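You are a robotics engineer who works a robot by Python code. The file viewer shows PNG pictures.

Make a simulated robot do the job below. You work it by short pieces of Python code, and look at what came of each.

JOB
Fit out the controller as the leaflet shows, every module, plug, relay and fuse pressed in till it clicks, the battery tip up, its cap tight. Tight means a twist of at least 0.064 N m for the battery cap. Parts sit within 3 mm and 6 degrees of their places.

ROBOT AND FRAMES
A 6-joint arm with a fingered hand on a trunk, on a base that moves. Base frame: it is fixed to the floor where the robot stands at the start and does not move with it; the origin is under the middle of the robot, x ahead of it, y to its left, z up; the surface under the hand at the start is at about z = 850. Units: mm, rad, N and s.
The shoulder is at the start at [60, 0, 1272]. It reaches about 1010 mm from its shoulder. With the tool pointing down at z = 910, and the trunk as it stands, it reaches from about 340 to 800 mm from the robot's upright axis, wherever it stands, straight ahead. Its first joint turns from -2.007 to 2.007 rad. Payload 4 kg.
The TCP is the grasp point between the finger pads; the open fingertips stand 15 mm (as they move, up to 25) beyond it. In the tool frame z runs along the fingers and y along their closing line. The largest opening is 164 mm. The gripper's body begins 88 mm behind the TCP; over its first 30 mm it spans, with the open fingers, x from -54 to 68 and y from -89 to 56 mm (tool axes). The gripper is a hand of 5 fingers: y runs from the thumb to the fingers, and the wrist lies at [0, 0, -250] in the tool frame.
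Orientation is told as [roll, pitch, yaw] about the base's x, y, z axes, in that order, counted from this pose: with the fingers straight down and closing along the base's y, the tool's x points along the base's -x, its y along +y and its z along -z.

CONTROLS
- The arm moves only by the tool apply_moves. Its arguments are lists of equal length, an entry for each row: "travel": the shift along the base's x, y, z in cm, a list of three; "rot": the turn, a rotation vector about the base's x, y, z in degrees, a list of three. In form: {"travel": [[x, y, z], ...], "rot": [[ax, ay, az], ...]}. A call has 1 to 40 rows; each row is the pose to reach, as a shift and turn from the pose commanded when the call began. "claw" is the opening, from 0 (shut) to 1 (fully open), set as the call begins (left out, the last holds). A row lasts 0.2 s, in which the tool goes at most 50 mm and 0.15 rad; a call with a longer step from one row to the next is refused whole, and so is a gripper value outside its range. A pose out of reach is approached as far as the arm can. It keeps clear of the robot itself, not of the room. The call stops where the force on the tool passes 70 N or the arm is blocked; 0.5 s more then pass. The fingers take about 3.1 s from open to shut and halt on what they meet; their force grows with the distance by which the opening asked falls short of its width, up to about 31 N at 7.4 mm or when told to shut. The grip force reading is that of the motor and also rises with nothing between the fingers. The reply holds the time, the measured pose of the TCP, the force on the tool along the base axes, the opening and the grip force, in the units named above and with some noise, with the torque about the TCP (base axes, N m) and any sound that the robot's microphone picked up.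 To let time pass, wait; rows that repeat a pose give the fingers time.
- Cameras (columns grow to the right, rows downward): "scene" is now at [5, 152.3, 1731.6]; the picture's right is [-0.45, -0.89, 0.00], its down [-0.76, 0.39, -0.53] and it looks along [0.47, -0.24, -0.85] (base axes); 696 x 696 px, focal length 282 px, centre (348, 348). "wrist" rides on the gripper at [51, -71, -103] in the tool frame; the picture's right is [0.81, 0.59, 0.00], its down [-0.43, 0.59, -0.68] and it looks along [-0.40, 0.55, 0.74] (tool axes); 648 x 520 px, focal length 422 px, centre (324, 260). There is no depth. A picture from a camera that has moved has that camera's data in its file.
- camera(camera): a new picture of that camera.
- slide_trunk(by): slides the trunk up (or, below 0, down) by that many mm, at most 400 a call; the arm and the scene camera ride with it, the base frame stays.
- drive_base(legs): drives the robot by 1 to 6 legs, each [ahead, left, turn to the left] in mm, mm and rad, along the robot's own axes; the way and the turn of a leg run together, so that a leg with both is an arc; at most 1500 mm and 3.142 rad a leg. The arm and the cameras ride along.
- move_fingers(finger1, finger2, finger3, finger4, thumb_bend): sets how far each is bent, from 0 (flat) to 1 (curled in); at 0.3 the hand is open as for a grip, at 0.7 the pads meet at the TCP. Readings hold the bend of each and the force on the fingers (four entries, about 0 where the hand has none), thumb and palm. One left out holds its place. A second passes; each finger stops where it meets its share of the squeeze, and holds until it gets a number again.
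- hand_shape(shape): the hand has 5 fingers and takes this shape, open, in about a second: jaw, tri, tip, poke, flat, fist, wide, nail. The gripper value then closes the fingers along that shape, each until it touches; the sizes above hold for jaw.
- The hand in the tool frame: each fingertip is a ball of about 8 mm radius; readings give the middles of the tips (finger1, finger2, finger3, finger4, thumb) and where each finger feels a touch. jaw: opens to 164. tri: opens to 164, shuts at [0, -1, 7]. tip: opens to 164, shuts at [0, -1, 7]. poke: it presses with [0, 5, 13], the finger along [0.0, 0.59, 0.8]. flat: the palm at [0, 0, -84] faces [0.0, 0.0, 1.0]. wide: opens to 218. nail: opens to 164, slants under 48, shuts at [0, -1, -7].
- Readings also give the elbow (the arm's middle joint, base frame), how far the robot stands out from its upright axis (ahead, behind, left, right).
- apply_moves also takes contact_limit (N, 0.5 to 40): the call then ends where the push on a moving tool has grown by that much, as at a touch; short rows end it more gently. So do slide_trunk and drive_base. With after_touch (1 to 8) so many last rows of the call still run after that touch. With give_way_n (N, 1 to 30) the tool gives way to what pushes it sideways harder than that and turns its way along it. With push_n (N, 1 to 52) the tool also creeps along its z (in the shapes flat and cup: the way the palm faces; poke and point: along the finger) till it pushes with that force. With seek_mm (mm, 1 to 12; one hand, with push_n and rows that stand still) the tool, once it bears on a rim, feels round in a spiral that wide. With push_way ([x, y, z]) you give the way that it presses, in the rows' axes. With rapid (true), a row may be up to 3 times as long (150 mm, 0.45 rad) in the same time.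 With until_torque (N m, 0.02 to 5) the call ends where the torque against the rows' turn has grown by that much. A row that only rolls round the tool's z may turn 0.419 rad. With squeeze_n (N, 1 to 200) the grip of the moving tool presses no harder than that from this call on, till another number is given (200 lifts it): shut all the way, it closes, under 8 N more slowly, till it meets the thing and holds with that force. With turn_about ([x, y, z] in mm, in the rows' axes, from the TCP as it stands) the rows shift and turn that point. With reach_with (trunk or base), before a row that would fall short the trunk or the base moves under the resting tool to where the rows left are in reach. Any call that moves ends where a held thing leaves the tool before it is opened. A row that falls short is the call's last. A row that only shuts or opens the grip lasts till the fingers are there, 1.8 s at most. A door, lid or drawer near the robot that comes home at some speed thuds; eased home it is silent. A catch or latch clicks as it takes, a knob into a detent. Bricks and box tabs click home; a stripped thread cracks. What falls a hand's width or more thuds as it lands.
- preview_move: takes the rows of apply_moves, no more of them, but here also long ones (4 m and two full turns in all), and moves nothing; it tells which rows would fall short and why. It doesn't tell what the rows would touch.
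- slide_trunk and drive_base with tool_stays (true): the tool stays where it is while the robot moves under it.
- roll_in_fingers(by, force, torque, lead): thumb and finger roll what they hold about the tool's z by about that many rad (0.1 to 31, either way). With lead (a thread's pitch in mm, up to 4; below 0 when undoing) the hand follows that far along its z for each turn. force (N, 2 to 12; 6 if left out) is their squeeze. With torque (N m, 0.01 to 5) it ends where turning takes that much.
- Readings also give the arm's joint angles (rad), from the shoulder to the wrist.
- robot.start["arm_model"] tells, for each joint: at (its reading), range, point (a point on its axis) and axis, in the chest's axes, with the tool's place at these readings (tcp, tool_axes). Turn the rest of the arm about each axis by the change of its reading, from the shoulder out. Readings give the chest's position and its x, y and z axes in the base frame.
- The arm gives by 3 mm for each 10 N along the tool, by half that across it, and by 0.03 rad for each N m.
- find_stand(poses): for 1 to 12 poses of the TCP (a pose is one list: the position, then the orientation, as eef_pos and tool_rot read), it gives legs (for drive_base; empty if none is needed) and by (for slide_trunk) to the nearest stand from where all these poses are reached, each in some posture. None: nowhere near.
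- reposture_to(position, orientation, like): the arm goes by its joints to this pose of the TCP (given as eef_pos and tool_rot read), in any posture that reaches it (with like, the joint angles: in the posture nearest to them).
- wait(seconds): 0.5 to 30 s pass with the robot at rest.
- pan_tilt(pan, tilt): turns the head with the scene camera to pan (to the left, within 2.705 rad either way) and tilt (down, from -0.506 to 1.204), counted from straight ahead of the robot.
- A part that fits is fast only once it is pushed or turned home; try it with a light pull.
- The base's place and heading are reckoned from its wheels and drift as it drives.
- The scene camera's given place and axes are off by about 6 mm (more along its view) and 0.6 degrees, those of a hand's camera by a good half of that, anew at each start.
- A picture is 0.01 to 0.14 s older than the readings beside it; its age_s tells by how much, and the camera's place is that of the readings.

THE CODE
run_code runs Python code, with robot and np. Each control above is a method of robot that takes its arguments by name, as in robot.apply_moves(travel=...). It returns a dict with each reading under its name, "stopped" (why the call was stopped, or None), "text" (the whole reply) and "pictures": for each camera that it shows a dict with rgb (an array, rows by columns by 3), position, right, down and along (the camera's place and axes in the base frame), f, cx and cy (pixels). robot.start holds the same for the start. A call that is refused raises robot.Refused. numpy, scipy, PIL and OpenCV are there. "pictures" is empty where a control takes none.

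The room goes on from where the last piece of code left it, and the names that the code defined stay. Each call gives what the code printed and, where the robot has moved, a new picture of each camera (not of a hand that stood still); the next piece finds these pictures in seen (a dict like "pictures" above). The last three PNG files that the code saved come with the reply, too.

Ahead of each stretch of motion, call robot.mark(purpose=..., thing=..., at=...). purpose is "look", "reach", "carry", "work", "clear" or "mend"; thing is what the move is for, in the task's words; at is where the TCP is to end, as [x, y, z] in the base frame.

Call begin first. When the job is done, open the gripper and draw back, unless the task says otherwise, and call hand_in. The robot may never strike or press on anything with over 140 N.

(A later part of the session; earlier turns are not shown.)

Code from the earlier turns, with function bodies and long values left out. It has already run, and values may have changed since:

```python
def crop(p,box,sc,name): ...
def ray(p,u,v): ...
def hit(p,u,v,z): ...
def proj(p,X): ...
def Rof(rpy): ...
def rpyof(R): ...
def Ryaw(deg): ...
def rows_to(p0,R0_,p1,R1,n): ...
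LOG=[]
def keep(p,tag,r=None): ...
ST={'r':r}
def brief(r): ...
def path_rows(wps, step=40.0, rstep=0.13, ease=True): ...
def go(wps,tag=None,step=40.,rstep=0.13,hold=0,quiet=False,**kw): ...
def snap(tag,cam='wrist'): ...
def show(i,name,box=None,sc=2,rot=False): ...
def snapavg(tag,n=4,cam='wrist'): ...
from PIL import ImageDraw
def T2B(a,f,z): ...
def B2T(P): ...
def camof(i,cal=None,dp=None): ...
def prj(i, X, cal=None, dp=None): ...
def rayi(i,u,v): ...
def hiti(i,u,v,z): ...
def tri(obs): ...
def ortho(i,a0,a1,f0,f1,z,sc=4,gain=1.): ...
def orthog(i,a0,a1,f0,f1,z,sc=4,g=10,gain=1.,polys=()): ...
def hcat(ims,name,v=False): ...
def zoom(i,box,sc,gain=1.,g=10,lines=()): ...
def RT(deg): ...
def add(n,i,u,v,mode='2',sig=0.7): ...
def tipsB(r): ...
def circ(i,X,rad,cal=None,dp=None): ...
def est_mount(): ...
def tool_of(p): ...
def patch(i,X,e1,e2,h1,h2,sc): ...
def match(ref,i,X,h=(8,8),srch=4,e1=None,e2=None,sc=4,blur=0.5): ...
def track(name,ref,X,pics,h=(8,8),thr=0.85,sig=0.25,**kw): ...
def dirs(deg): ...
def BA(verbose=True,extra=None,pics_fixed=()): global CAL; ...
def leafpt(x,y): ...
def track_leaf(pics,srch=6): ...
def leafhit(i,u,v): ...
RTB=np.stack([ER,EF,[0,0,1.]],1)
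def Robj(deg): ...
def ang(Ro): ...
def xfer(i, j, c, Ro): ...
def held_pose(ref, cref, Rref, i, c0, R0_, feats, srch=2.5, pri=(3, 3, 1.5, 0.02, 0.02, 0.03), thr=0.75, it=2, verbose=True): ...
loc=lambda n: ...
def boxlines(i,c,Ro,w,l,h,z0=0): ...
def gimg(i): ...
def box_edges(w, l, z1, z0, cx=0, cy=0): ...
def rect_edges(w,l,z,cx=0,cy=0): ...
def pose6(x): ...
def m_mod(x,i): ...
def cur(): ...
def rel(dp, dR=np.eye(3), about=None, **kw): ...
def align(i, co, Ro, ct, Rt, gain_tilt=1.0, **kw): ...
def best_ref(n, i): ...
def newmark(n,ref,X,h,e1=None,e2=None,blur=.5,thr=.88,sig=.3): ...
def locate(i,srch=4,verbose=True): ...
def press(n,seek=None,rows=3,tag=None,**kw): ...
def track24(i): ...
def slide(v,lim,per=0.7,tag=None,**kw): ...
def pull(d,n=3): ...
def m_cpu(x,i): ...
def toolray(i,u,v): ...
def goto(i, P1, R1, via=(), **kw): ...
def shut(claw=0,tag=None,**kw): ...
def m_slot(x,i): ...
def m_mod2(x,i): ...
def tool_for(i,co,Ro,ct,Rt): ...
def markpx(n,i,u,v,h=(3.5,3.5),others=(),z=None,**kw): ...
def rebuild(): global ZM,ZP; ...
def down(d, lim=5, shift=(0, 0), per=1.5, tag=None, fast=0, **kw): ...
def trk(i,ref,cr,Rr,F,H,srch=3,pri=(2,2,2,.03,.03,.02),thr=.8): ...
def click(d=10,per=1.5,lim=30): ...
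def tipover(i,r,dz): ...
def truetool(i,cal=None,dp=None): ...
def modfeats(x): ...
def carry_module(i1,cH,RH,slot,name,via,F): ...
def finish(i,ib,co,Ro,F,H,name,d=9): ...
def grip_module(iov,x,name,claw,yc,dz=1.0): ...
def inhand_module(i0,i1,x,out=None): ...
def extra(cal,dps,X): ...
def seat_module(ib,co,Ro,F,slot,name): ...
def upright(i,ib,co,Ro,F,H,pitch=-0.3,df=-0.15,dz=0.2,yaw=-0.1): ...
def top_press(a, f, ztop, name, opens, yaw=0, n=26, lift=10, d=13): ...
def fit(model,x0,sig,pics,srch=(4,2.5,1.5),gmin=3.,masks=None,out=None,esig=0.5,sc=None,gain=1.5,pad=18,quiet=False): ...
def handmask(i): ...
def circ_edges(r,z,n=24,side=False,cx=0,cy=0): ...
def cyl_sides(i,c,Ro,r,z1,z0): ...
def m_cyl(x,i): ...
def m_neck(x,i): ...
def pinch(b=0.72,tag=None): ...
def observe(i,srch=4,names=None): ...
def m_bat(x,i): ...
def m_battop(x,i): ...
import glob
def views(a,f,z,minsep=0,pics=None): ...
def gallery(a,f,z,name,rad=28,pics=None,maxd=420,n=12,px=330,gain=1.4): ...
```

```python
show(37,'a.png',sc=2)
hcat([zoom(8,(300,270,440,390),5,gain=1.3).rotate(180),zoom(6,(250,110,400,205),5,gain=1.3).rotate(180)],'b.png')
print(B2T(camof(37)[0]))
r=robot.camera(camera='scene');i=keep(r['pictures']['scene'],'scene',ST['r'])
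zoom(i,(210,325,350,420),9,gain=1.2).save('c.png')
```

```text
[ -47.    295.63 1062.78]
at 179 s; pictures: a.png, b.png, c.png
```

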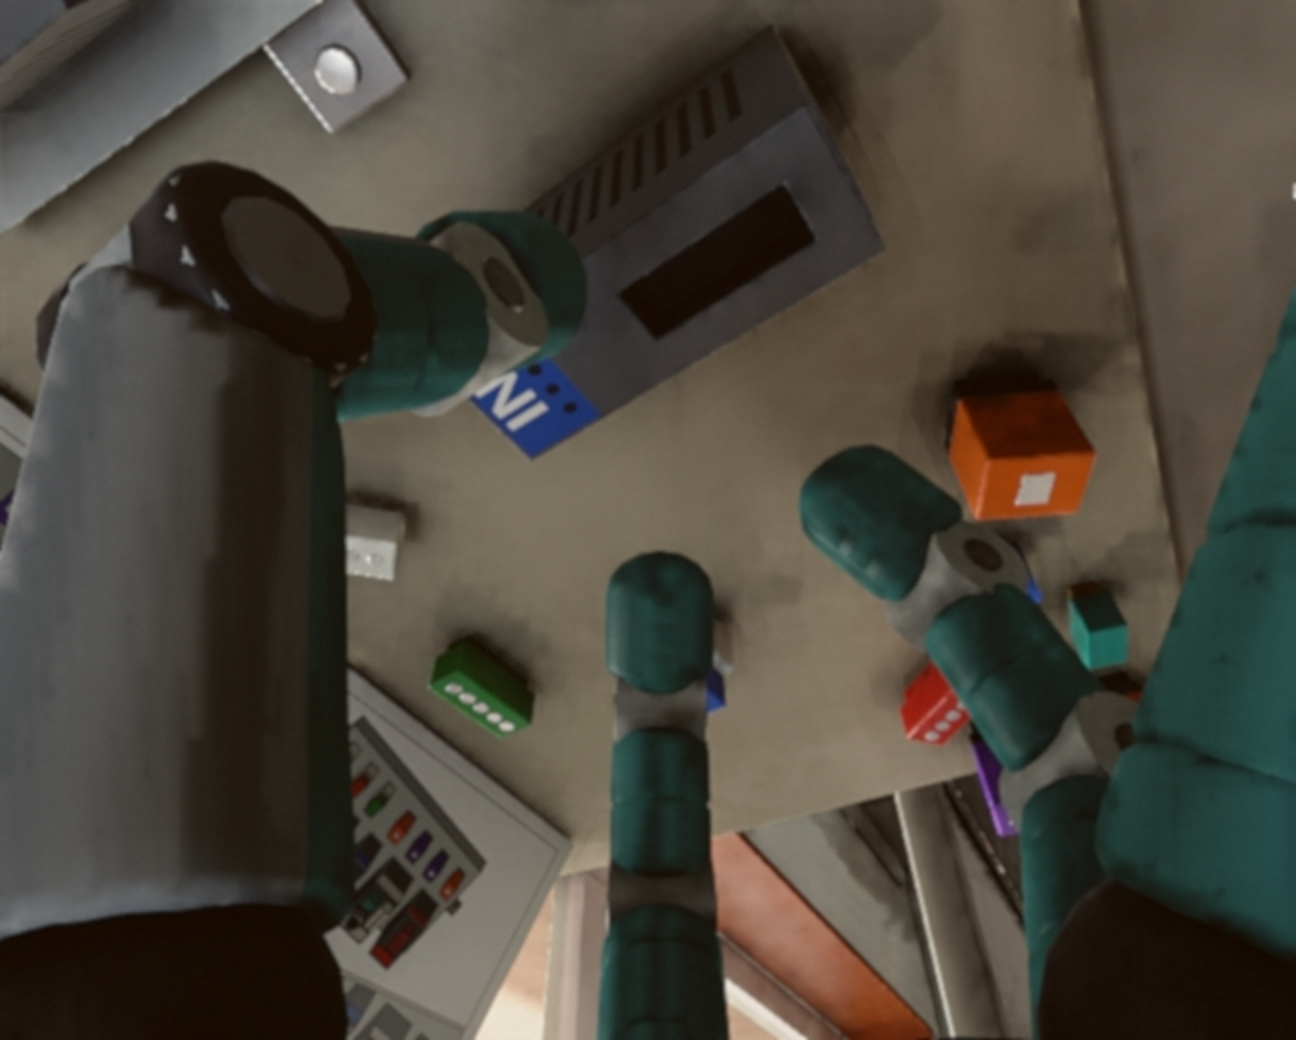

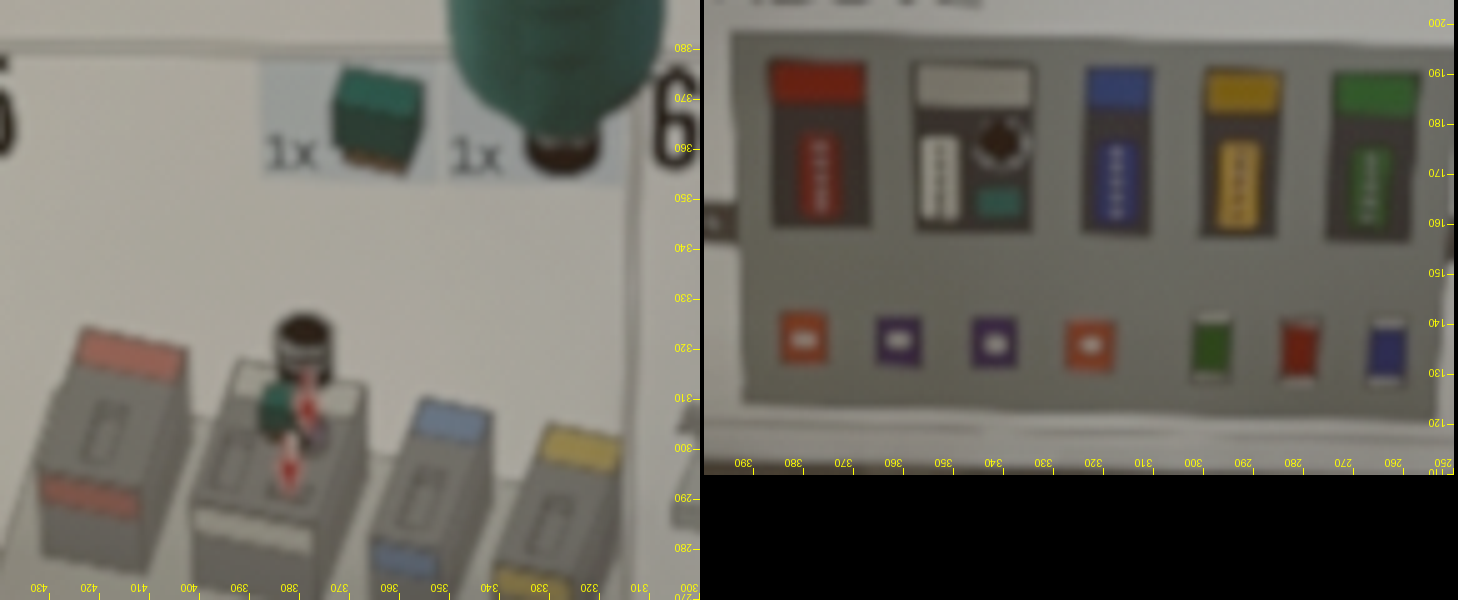

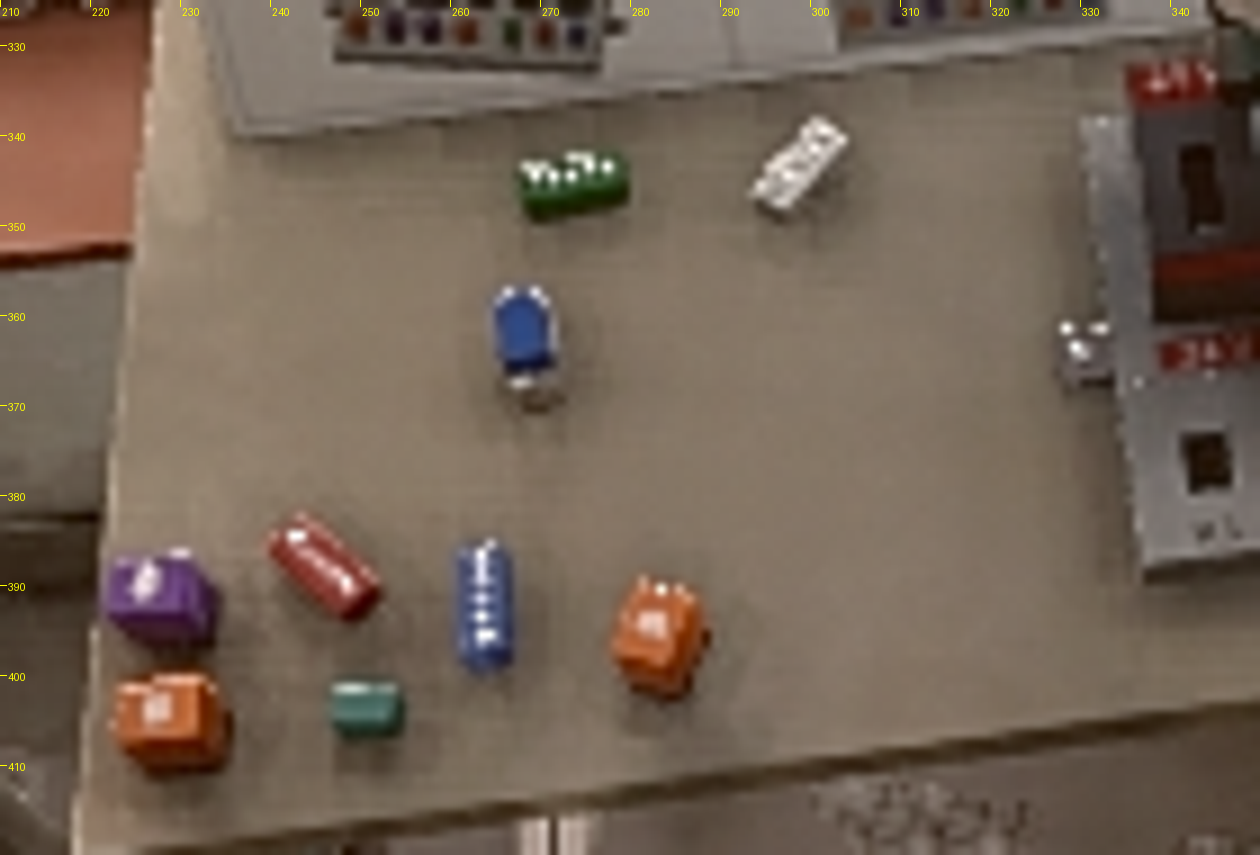

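```python
ZT=850.5
print(B2T(hiti(37,535,293,ZT)),B2T(hiti(37,549.5,290.5,ZT)))
for z in (868,872,876):
    print(z,[np.round(B2T(hiti(37,u,v,z))[:2],1) for u,v in[(544.7,316),(563.5,312.5),(562.5,330),(544.5,334)]])
def m_part(x,i):
    # body W x L, height Hb below the top; foot wf x lf down to H under the top
    c,Ro=pose6(x);W,L,Hb,wf,lf=x[6:11];H=x[11] if len(x)>11 else x[2]-ZT
    E=box_edges(W,L,0,-Hb)
    o=(camof(i)[0]-c)@Ro
    for A,B,n in box_edges(wf,lf,-Hb,-H):
        if A[2]==B[2]==-Hb: continue
        if A[2]!=B[2]: B=A+(B-A)*0.4
        E.append((A,B,n))
    return c,Ro,E
LOG[37]['nomask']=True
xt=fit(m_part,[-342,258,873,0,0,-7,22,14,16,18,10],[4,4,3,.01,.01,8,3,2,3,.3,.3],[37],srch=(5,3,1.5),out='a.png');print(xt)
```

```text
[-323.39  269.13  850.5 ] [-325.73  259.3   850.5 ]
868 [array([-329.2,  269.7]), array([-331.6,  257.3]), array([-352.5,  260.8]), array([-351.1,  273.3])]
872 [array([-323.4,  270.2]), array([-325.7,  258.1]), array([-346.2,  261.5]), array([-344.8,  273.8])]
876 [array([-317.6,  270.7]), array([-319.9,  258.9]), array([-339.9,  262.2]), array([-338.6,  274.3])]
fit [-343.44  258.36  872.7     0.     -0.    -17.65   20.42   16.57   17.59   17.99    9.98] sd [0.89 0.31 0.8  0.01 0.01 2.25] n 20 in 0.90
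[-343.44  258.36  872.7     0.     -0.    -17.65   20.42   16.57   17.59   17.99    9.98]
at 179 s; pictures: a.png
```

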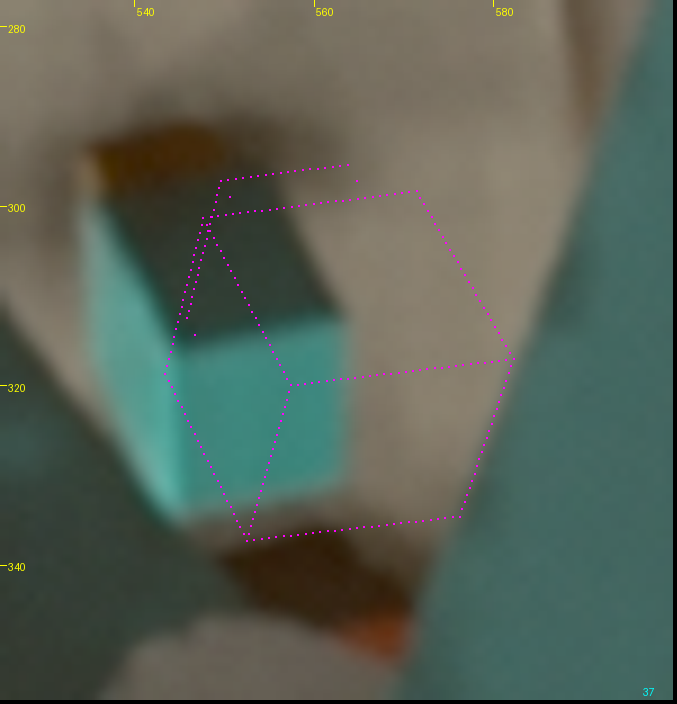

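```python
xt=fit(m_part,[-333.3,266.1,873.3,0,0,-10,21.3,12.6,16,18,10],[3,3,3,.01,.01,8,2,2,3,.3,.3],[37],srch=(3,2,1.5),out='a.png');print(xt)
gallery(74.6,395.1,927,'b.png',rad=30,pics=list(range(33,92)),maxd=300,n=16,gain=2.2)
gallery(357,447,862,'c.png',rad=25,maxd=450,n=12,gain=1.8)
```

```text
fit [-332.94  266.64  874.06    0.      0.    -10.76   23.     12.65   16.48   18.      9.93] sd [0.51 0.16 0.39 0.01 0.01 0.93] n 57 in 0.95
[-332.94  266.64  874.06    0.      0.    -10.76   23.     12.65   16.48   18.      9.93]
[34, 33, 35, 49, 91, 44, 42, 43, 48, 47, 46, 50, 90, 45, 89, 88]
[72, 80, 86, 87, 91, 90, 89, 88]
at 179 s; pictures: a.png, b.png, c.png
```

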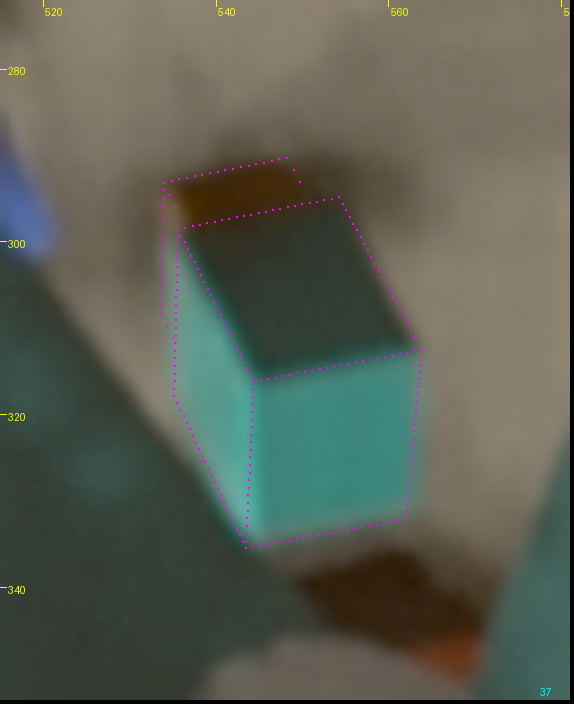

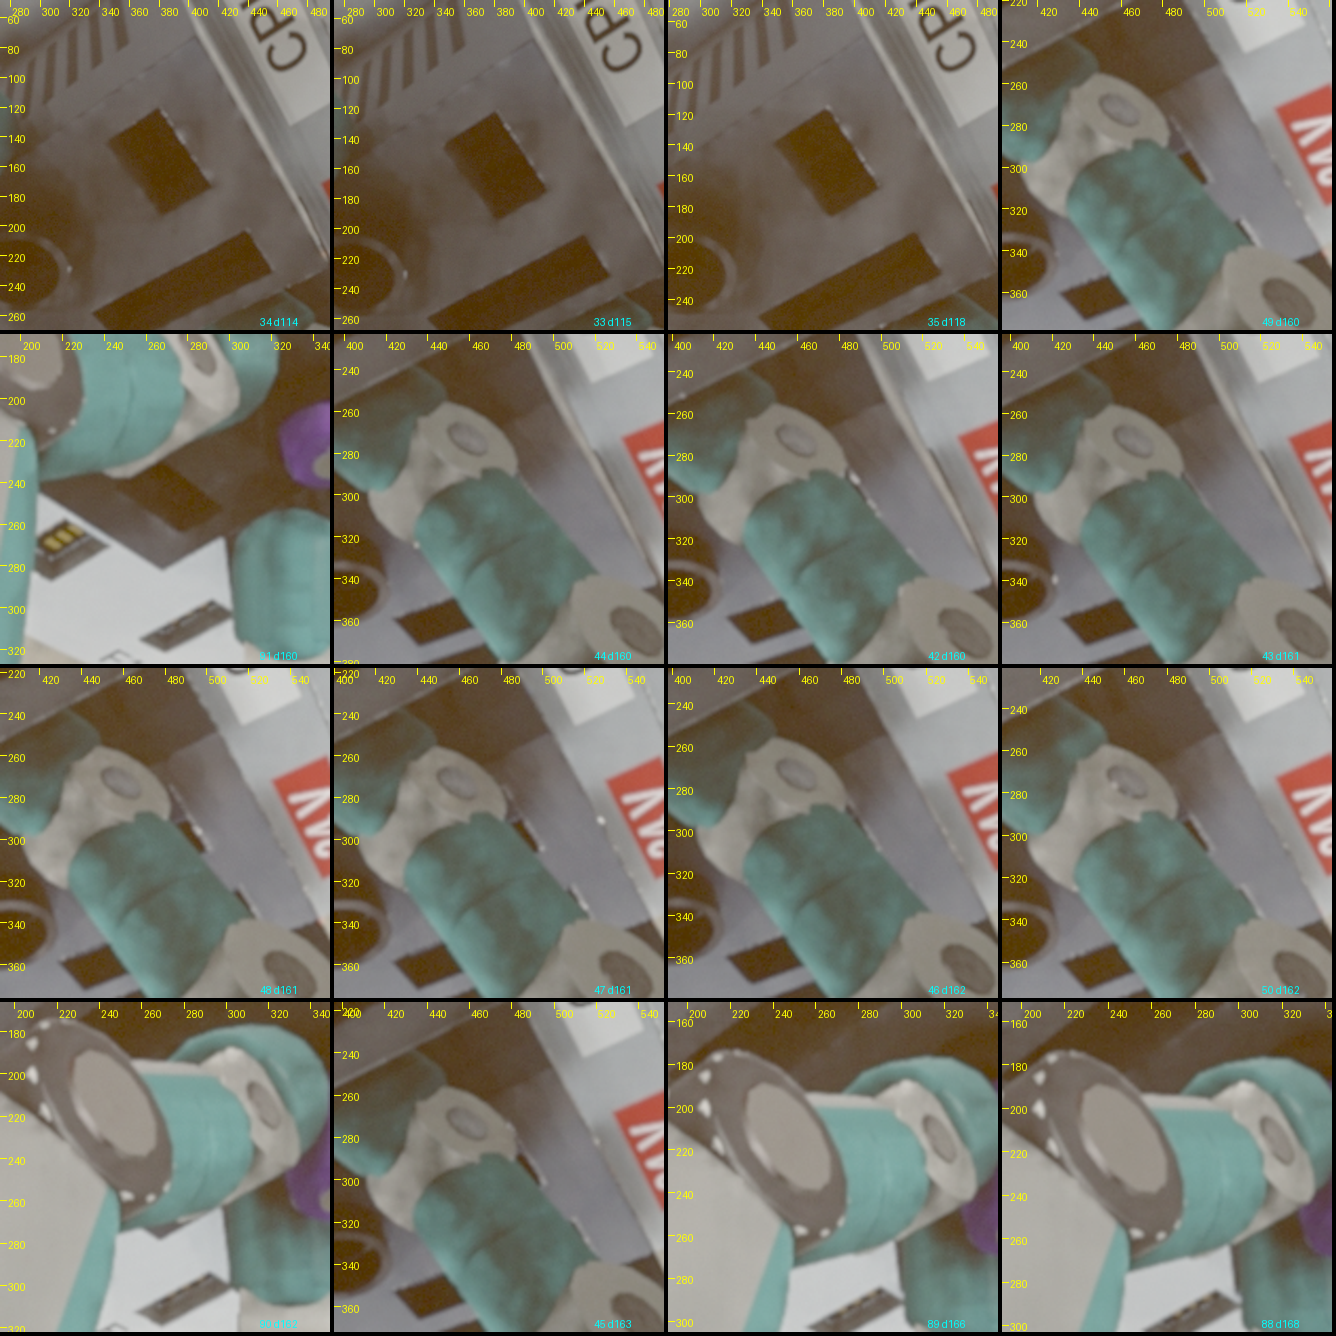

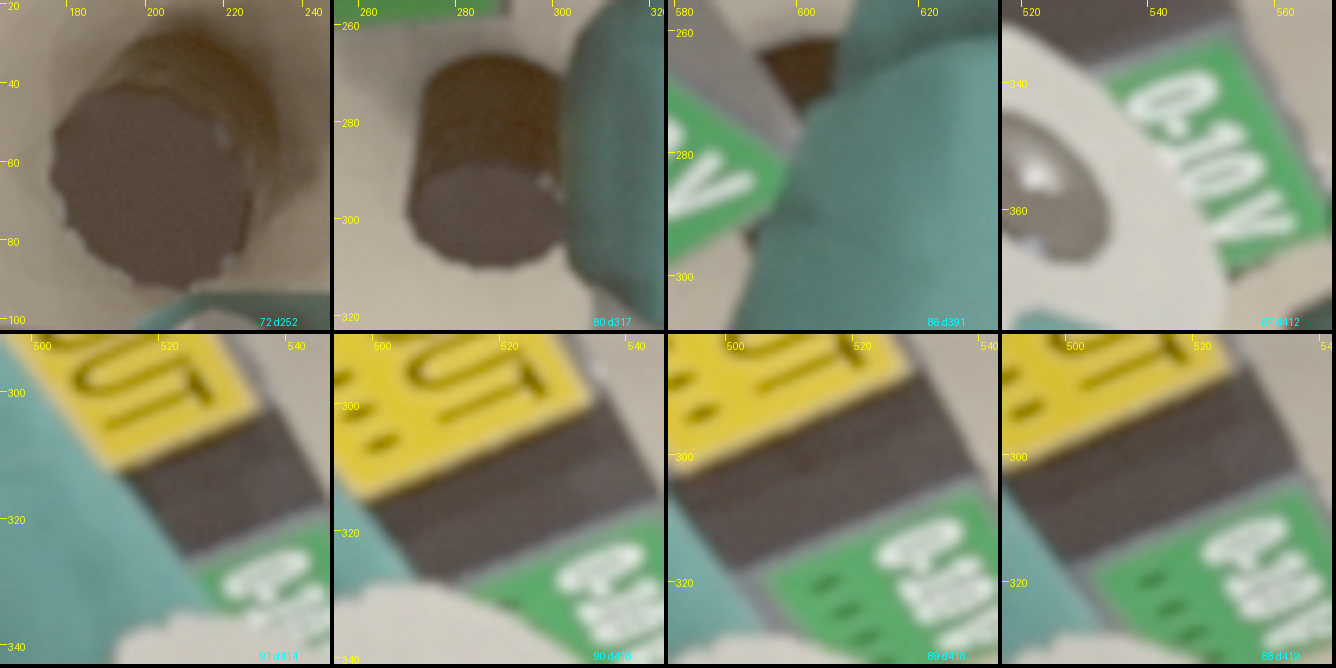

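```python
print(LOG[85].keys())
for i in range(9,93):
    p=LOG[i]
    ft=p.get('tips',p.get('fingertips'))
    if ft is not None: print(i,p['tag'],np.round(np.array(ft),0).tolist())
```

```text
dict_keys(['position', 'right', 'down', 'along', 'f', 'cx', 'cy', 'age_s', 'rgb', 'tag', 'eef', 'rpy', 'q', 'dp'])
at 179 s; pictures: none, as the robot has not moved
```

```python
print([(k,LOG[k].get('tag')) for k in range(45,76)])
cl=[k for k in range(len(LOG)) if LOG[k]['tag']=='closed']
ims=[]
for k in [28,29,30,83,84,85]+cl[:1]+[38,39]:
    im=zoom(k,(0,0,648,520),.7,gain=1.3,g=0);ImageDraw.Draw(im).text((5,5),'%d %s'%(k,LOG[k]['tag']),fill=(255,255,0));ims.append(im)
hcat([hcat(ims[k:k+3],None) for k in range(0,len(ims),3)],'a.png',v=True)
```

```text
[(45, 'IN free'), (46, 'IN in3'), (47, 'IN upright'), (48, 'IN in4'), (49, 'IN push'), (50, 'IN let go'), (51, 'IN above'), (52, 'IN top'), (53, 'IN top touch'), (54, 'IN pressed'), (55, 'to OUT a'), (56, 'over OUT'), (57, 'OUT module down'), (58, 'OUT module held'), (59, 'OUT module high'), (60, 'OUT module low'), (61, 'OUT module in'), (62, 'upright'), (63, 'OUT in2'), (64, 'OUT fwd'), (65, 'OUT in3'), (66, 'upright'), (67, 'OUT push'), (68, 'let go'), (69, 'above'), (70, 'closed'), (71, 'pressed'), (72, 'to 010 a'), (73, 'over 010'), (74, '0-10 V module down'), (75, '0-10 V module held')]
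at 179 s; pictures: a.png
```

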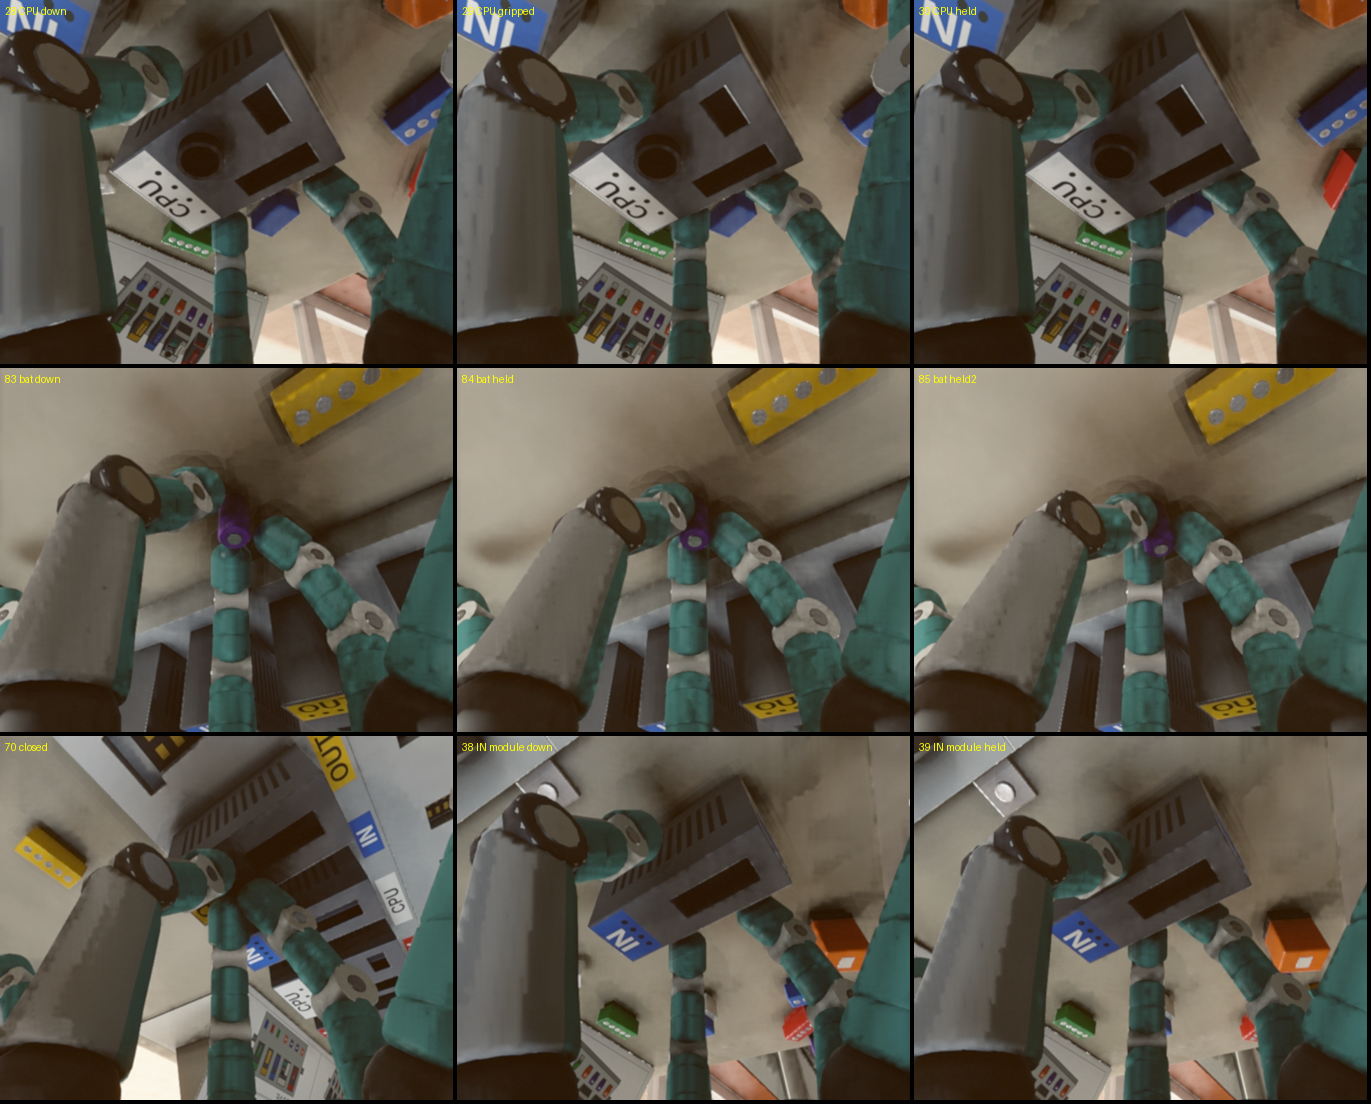

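```python
_keep0=keep
def keep(p,tag,r=None):
    i=_keep0(p,tag,r)
    if r is not None and 'fingertips' in r: LOG[i]['tips']=np.array(r['fingertips'])
    return i
P,R=truetool(91);print(B2T(P))
robot.mark(purpose='reach',thing='teal memory module',at=list(T2B(-333,268,867)))
i=goto(91,T2B(-270,290,1010),RT(-101),via=[(P+[0,0,25],R),(T2B(55,420,1005),RT(-172))],tag='to teal',claw=0.145,squeeze_n=15)
locate(i)
show(i,'a.png',sc=2)
```

```text
[ 67.19 425.52 947.63]
t: 183.4 | eef_pos: [362.6, 159.9, 1008.5] | tool_rot: [-0.003, 0.002, -2.103] | contact_force: [0.0, 0.6, -0.9] | ft_torque: [0.0, -0.02, 0.01] | grip_width: 24.5 | grasp_force: 0.0 | bend: [0.0, 0.64, 0.64, 0.0, 0.64] | finger forces: [0.0, 0.0, 0.0, 0.0, 0.0, 0.0] | fingertips: [[113.3, -36.7, -11.2], [12.0, 15.4, 7.1], [-11.6, 16.2, 7.4], [-111.0, -36.9, -10.5], [-0.2, -20.3, 5.1]] | joints allow a turn about the tool's z of: [1.92, -4.014]
pic 93 to teal
located 93 marks 21 plate 3 med 0.28 max 1.13 [-0.04 -0.   -1.07] [-1.46  0.16 -0.84]
at 183 s; pictures: scene, wrist, a.png
```

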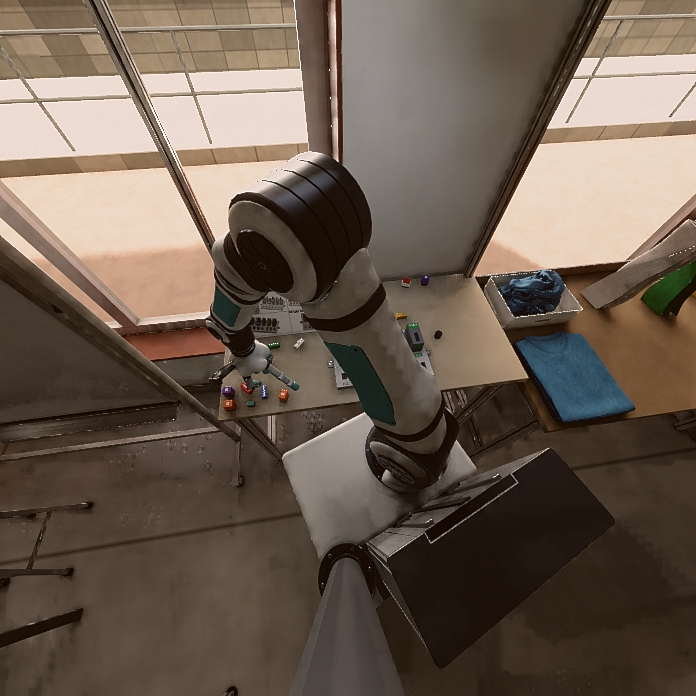

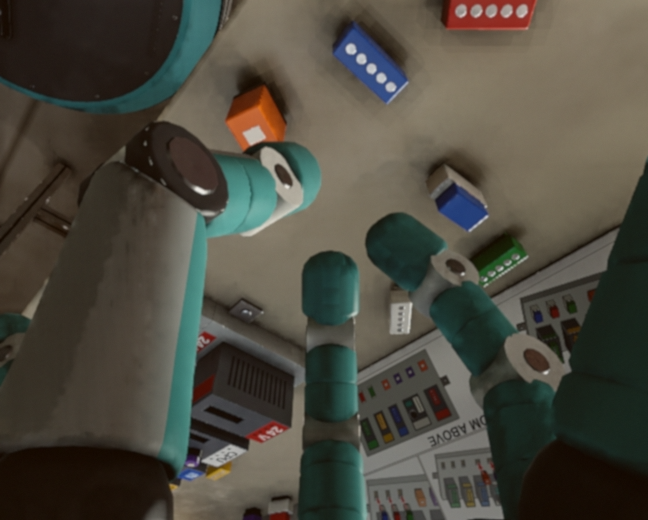

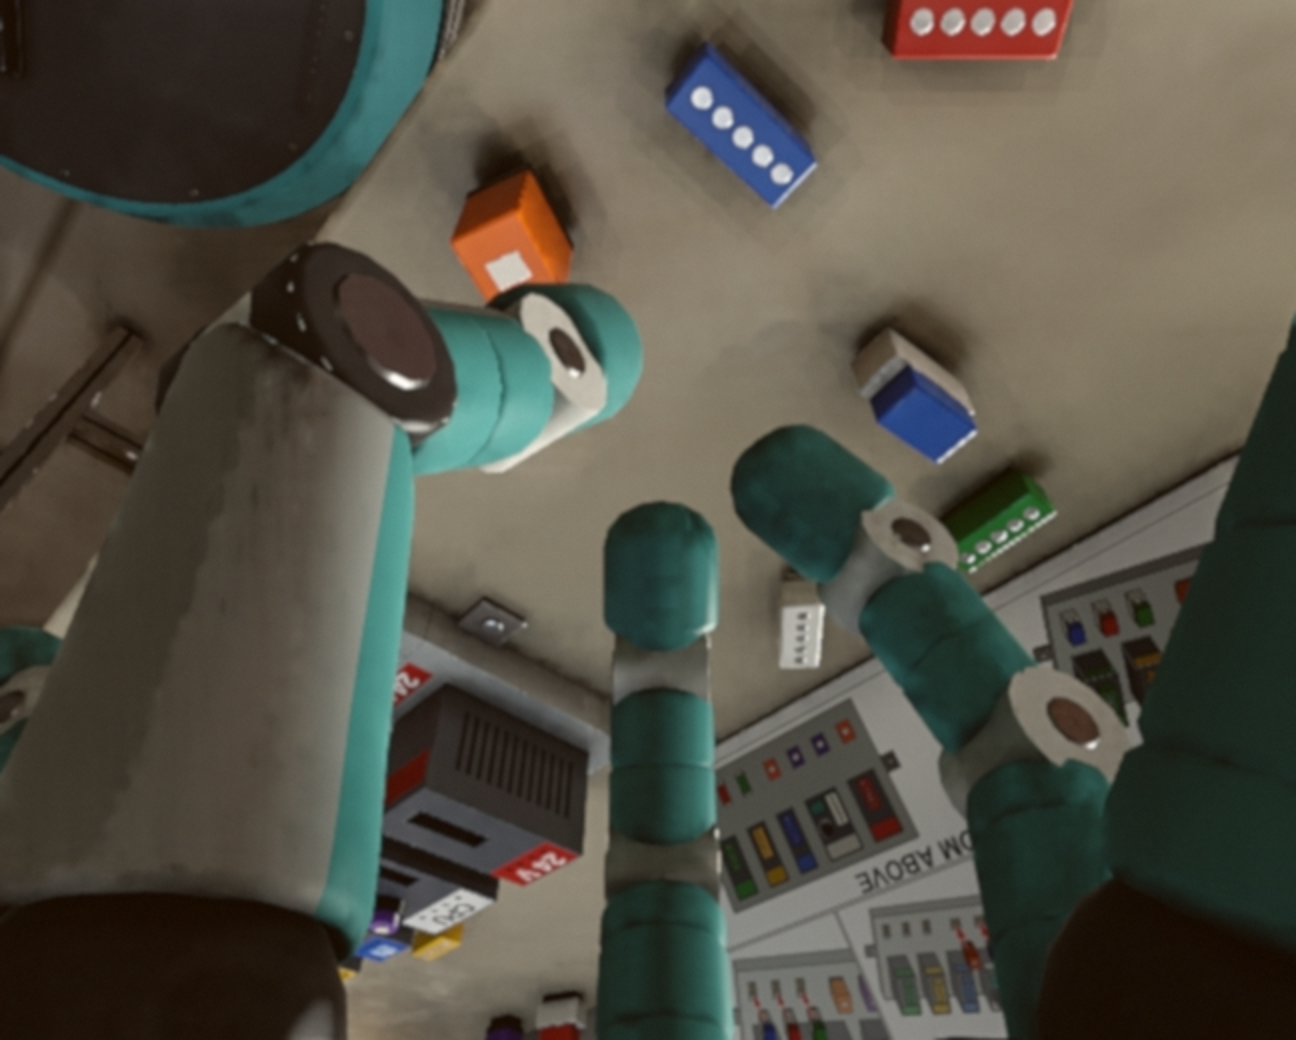

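```python
i=goto(93,T2B(-333,268,925),RT(-101),via=[(T2B(-325,271,965),RT(-101))],tag='over teal')
locate(i)
show(i,'a.png',sc=2)
```

```text
t: 184.7 | eef_pos: [362.2, 224.2, 926.1] | tool_rot: [-0.002, 0.0, -2.103] | contact_force: [0.5, 0.5, -0.4] | ft_torque: [0.02, 0.02, 0.01] | grip_width: 24.5 | grasp_force: 0.0 | bend: [0.0, 0.64, 0.64, 0.0, 0.64] | finger forces: [0.0, 0.1, 0.1, 0.0, 0.1, 0.0] | fingertips: [[113.3, -36.7, -11.2], [12.0, 15.4, 7.1], [-11.6, 16.2, 7.4], [-111.0, -36.9, -10.5], [-0.2, -20.3, 5.1]] | joints allow a turn about the tool's z of: [1.745, -4.189]
pic 94 over teal
located 94 marks 1 plate 0 med 0.07 max 0.07 [ 0.54 -0.41  0.03] [-0.31 -0.   -1.43]
at 185 s; pictures: scene, wrist, a.png
```

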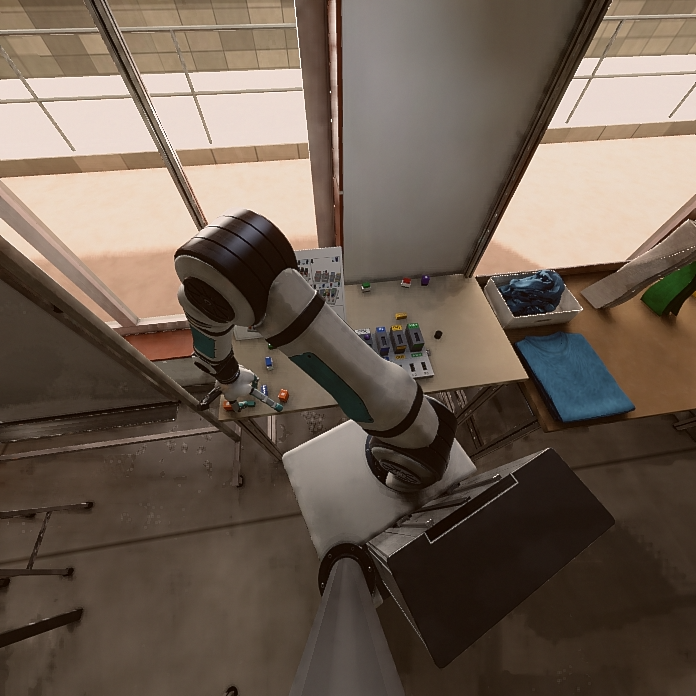

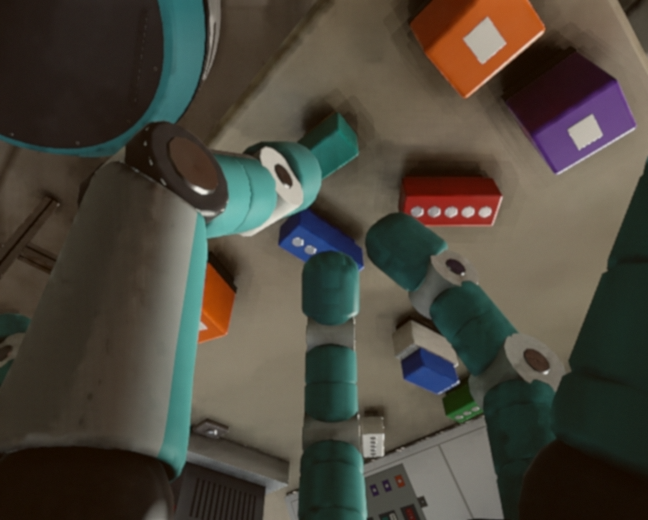

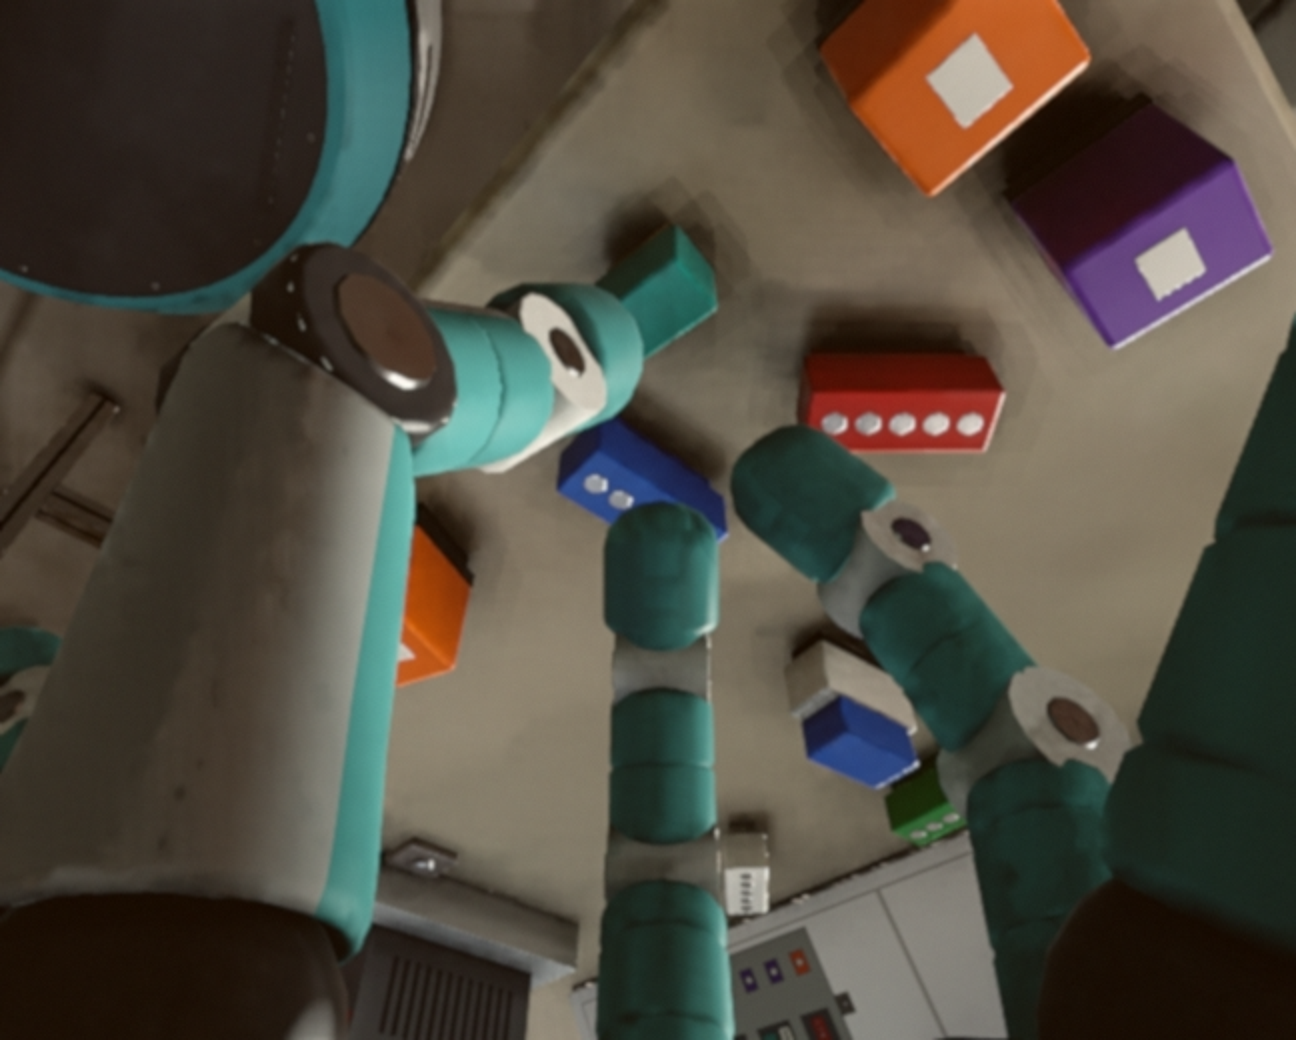

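```python
print(tri([(37,517.5,244),(93,254.5,135)])[0]@RTB, 'relay3 mark')
print('blue plug',B2T(tri([(93,351,49),(94,298,242)])[0]),B2T(tri([(93,361.5,59),(94,310.5,249.5)])[0]))
print('red plug',[B2T(tri([(93,u,10.5),(94,u2,212)])[0]) for u,u2 in[(461,417),(491.5,451.5),(522,485)]])
print('fuse',B2T(tri([(93,469,231),(94,440,394)])[0]),B2T(tri([(93,455.5,182),(94,421,347.5)])[0]),B2T(tri([(93,487.5,214),(94,459,382)])[0]))
gallery(-232,273,875,'a.png',rad=30,maxd=420,n=8)
gallery(-282,400,870,'b.png',rad=30,maxd=420,n=12)
```

```text
[-225.24  275.37  891.74] relay3 mark
blue plug [-289.42  287.15  873.69] [-289.68  294.79  873.3 ]
red plug [array([-338.65,  313.81,  874.54]), array([-348.92,  324.8 ,  874.56]), array([-359.02,  335.58,  874.66])]
fuse [-266.94  421.19  889.98] [-279.89  390.9   877.55] [-283.14  417.66  890.4 ]
[94, 38, 39, 93, 37, 14, 36]
[28, 29, 30, 27, 94, 39, 38, 93, 37, 14, 26, 25]
at 185 s; pictures: a.png, b.png
```

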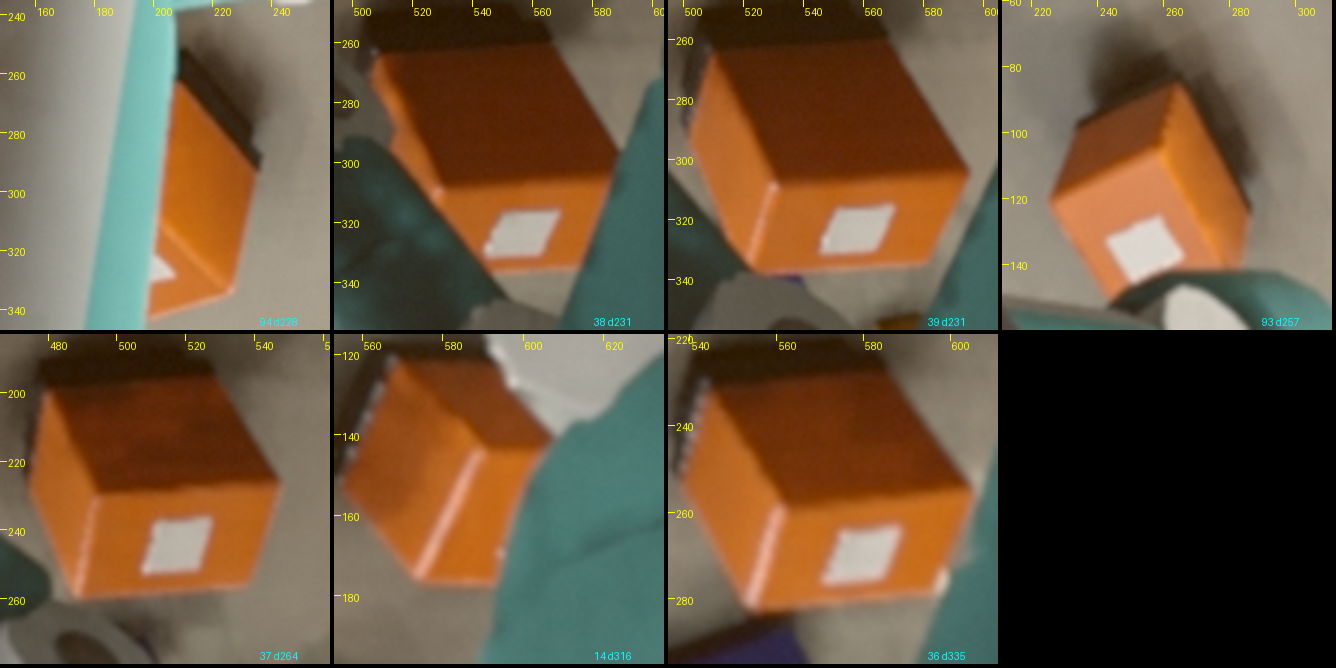

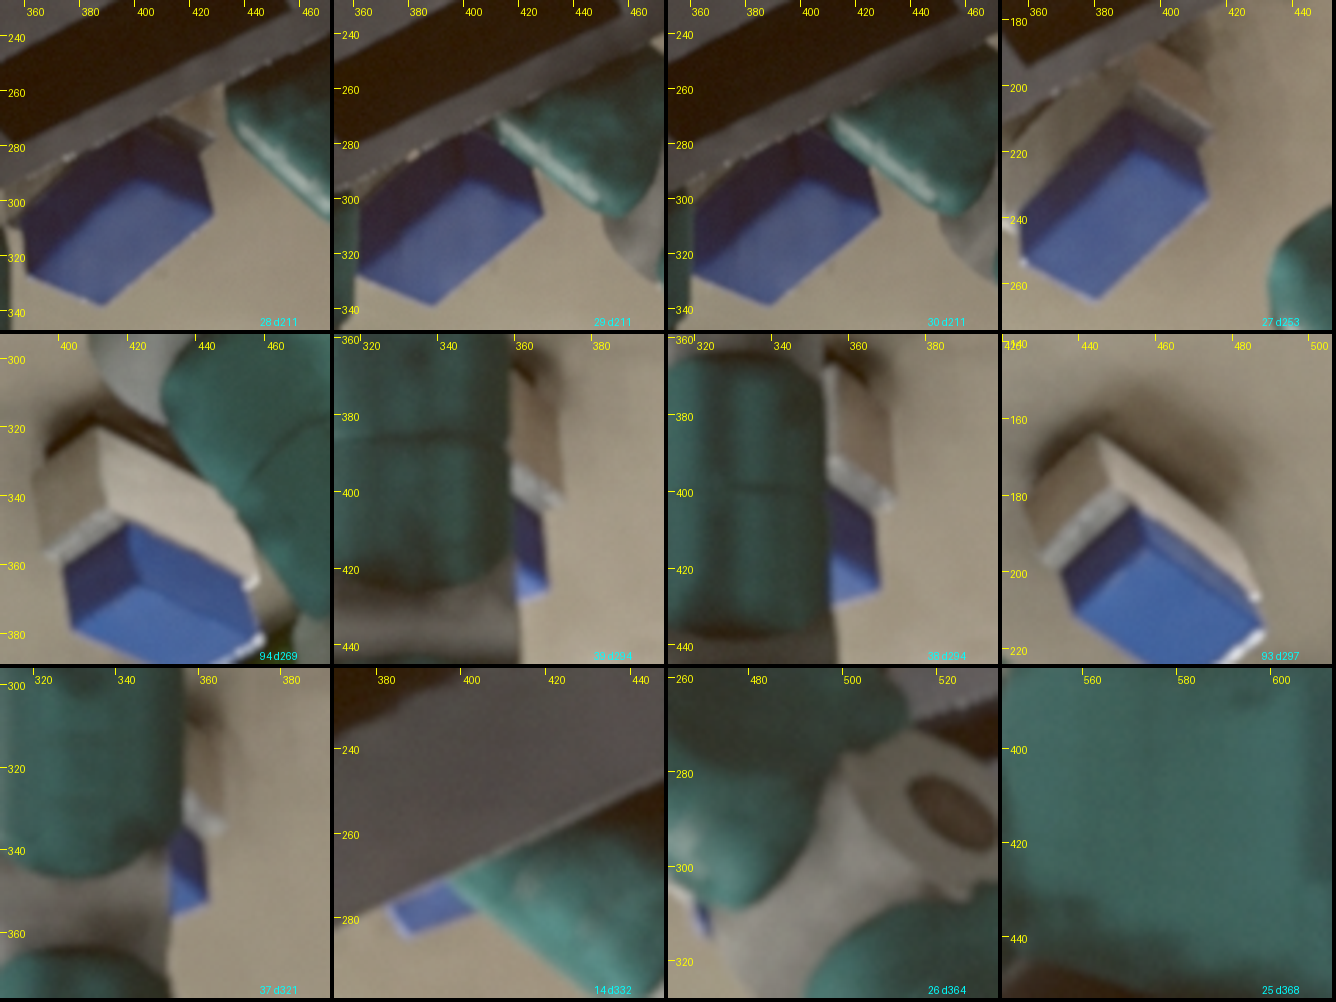

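```python
def m_plug(x,i):
    c,Ro=pose6(x);W,L,Hb,sp,rs,hs=x[6:12]
    E=box_edges(W,L,0,-Hb)
    for k in range(-2,3): E+=circ_edges(rs,hs,10,cy=k*sp)
    return c,Ro,E
def m_relay(x,i):
    c,Ro=pose6(x);W,L,Hb,mw,ml=x[6:11]
    return c,Ro,box_edges(W,L,0,-Hb)+rect_edges(mw,ml,0.1)
def m_fuse(x,i):
    c,Ro=pose6(x);W,L,Hb,W2,L2,H2=x[6:12]
    o=(camof(i)[0]-c)@Ro
    E=box_edges(W,L,0,-Hb)
    for A,B,n in box_edges(W2,L2,-Hb,-H2):
        if A[2]==B[2]==-Hb:
            if (np.array(n[1])@(o-A))<=0: continue
        E.append((A,B,n))
    return c,Ro,E
def m_box(x,i):
    c,Ro=pose6(x);return c,Ro,box_edges(x[6],x[7],0,-x[8])
PT={}
S6=[2,2,2,.01,.01,4]
PT['red plug'],i1=fit(m_plug,[-348.9,324.8,873.5,0,0,43,16,40,16,7.5,2.6,.8],S6+[1,2,2,.3,.4,.5],[93,94],out='');print(PT['red plug'])
PT['blue plug'],i2=fit(m_plug,[-289.9,302.2,873.3,0,0,2]+list(PT['red plug'][6:]),S6+[1,2,2,.3,.4,.5],[93,94,30],out='');print(PT['blue plug'])
hcat([i1,i2],'a.png',v=True)
PT['orange3'],i1=fit(m_relay,[-225.2,275.4,891.6,0,0,-15,22,28,34,9,9],S6+[2,2,2,1,1],[37,39,93],srch=(6,4,2.5,1.5),out='');print(PT['orange3'])
PT['blue fuse'],i2=fit(m_fuse,[-273.8,405.8,890.2,0,0,5,17,28,12.6,18,36,32],S6+[2,2,2,2,2,2],[27,94,93],srch=(5,4,2.5,1.5),out='');print(PT['blue fuse'])
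hcat([i1,i2],'b.png',v=True)
for n,uv in (('or',(484.5,40.5)),('pu',(585,132.5))): print(n,B2T(hiti(94,*uv,891.7)))
```

```text
fit [-348.77  324.85  873.16   -0.      0.     43.51   15.46   40.54   15.14    7.46    3.04    1.44] sd [0.05 0.12 0.19 0.01 0.01 0.21] n 267 in 0.99
[-348.77  324.85  873.16   -0.      0.     43.51   15.46   40.54   15.14    7.46    3.04    1.44]
fit [-289.86  302.21  872.22   -0.      0.      2.47   16.78   40.34   14.24    7.48    2.87    0.9 ] sd [0.04 0.05 0.07 0.01 0.01 0.19] n 369 in 0.95
[-289.86  302.21  872.22   -0.      0.      2.47   16.78   40.34   14.24    7.48    2.87    0.9 ]
fit [-225.04  275.17  891.4     0.      0.    -22.41   21.17   26.44   30.14    9.79    9.23] sd [0.07 0.04 0.09 0.01 0.01 0.3 ] n 337 in 0.88
[-225.04  275.17  891.4     0.      0.    -22.41   21.17   26.44   30.14    9.79    9.23]
fit [-272.18  406.45  888.79    0.      0.      7.28   16.55   28.38   12.74   17.32   36.42   31.59] sd [0.05 0.11 0.12 0.01 0.01 0.28] n 352 in 0.93
[-272.18  406.45  888.79    0.      0.      7.28   16.55   28.38   12.74   17.32   36.42   31.59]
or [-396.77  268.01  891.7 ]
pu [-403.94  317.48  891.7 ]
at 185 s; pictures: a.png, b.png
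```

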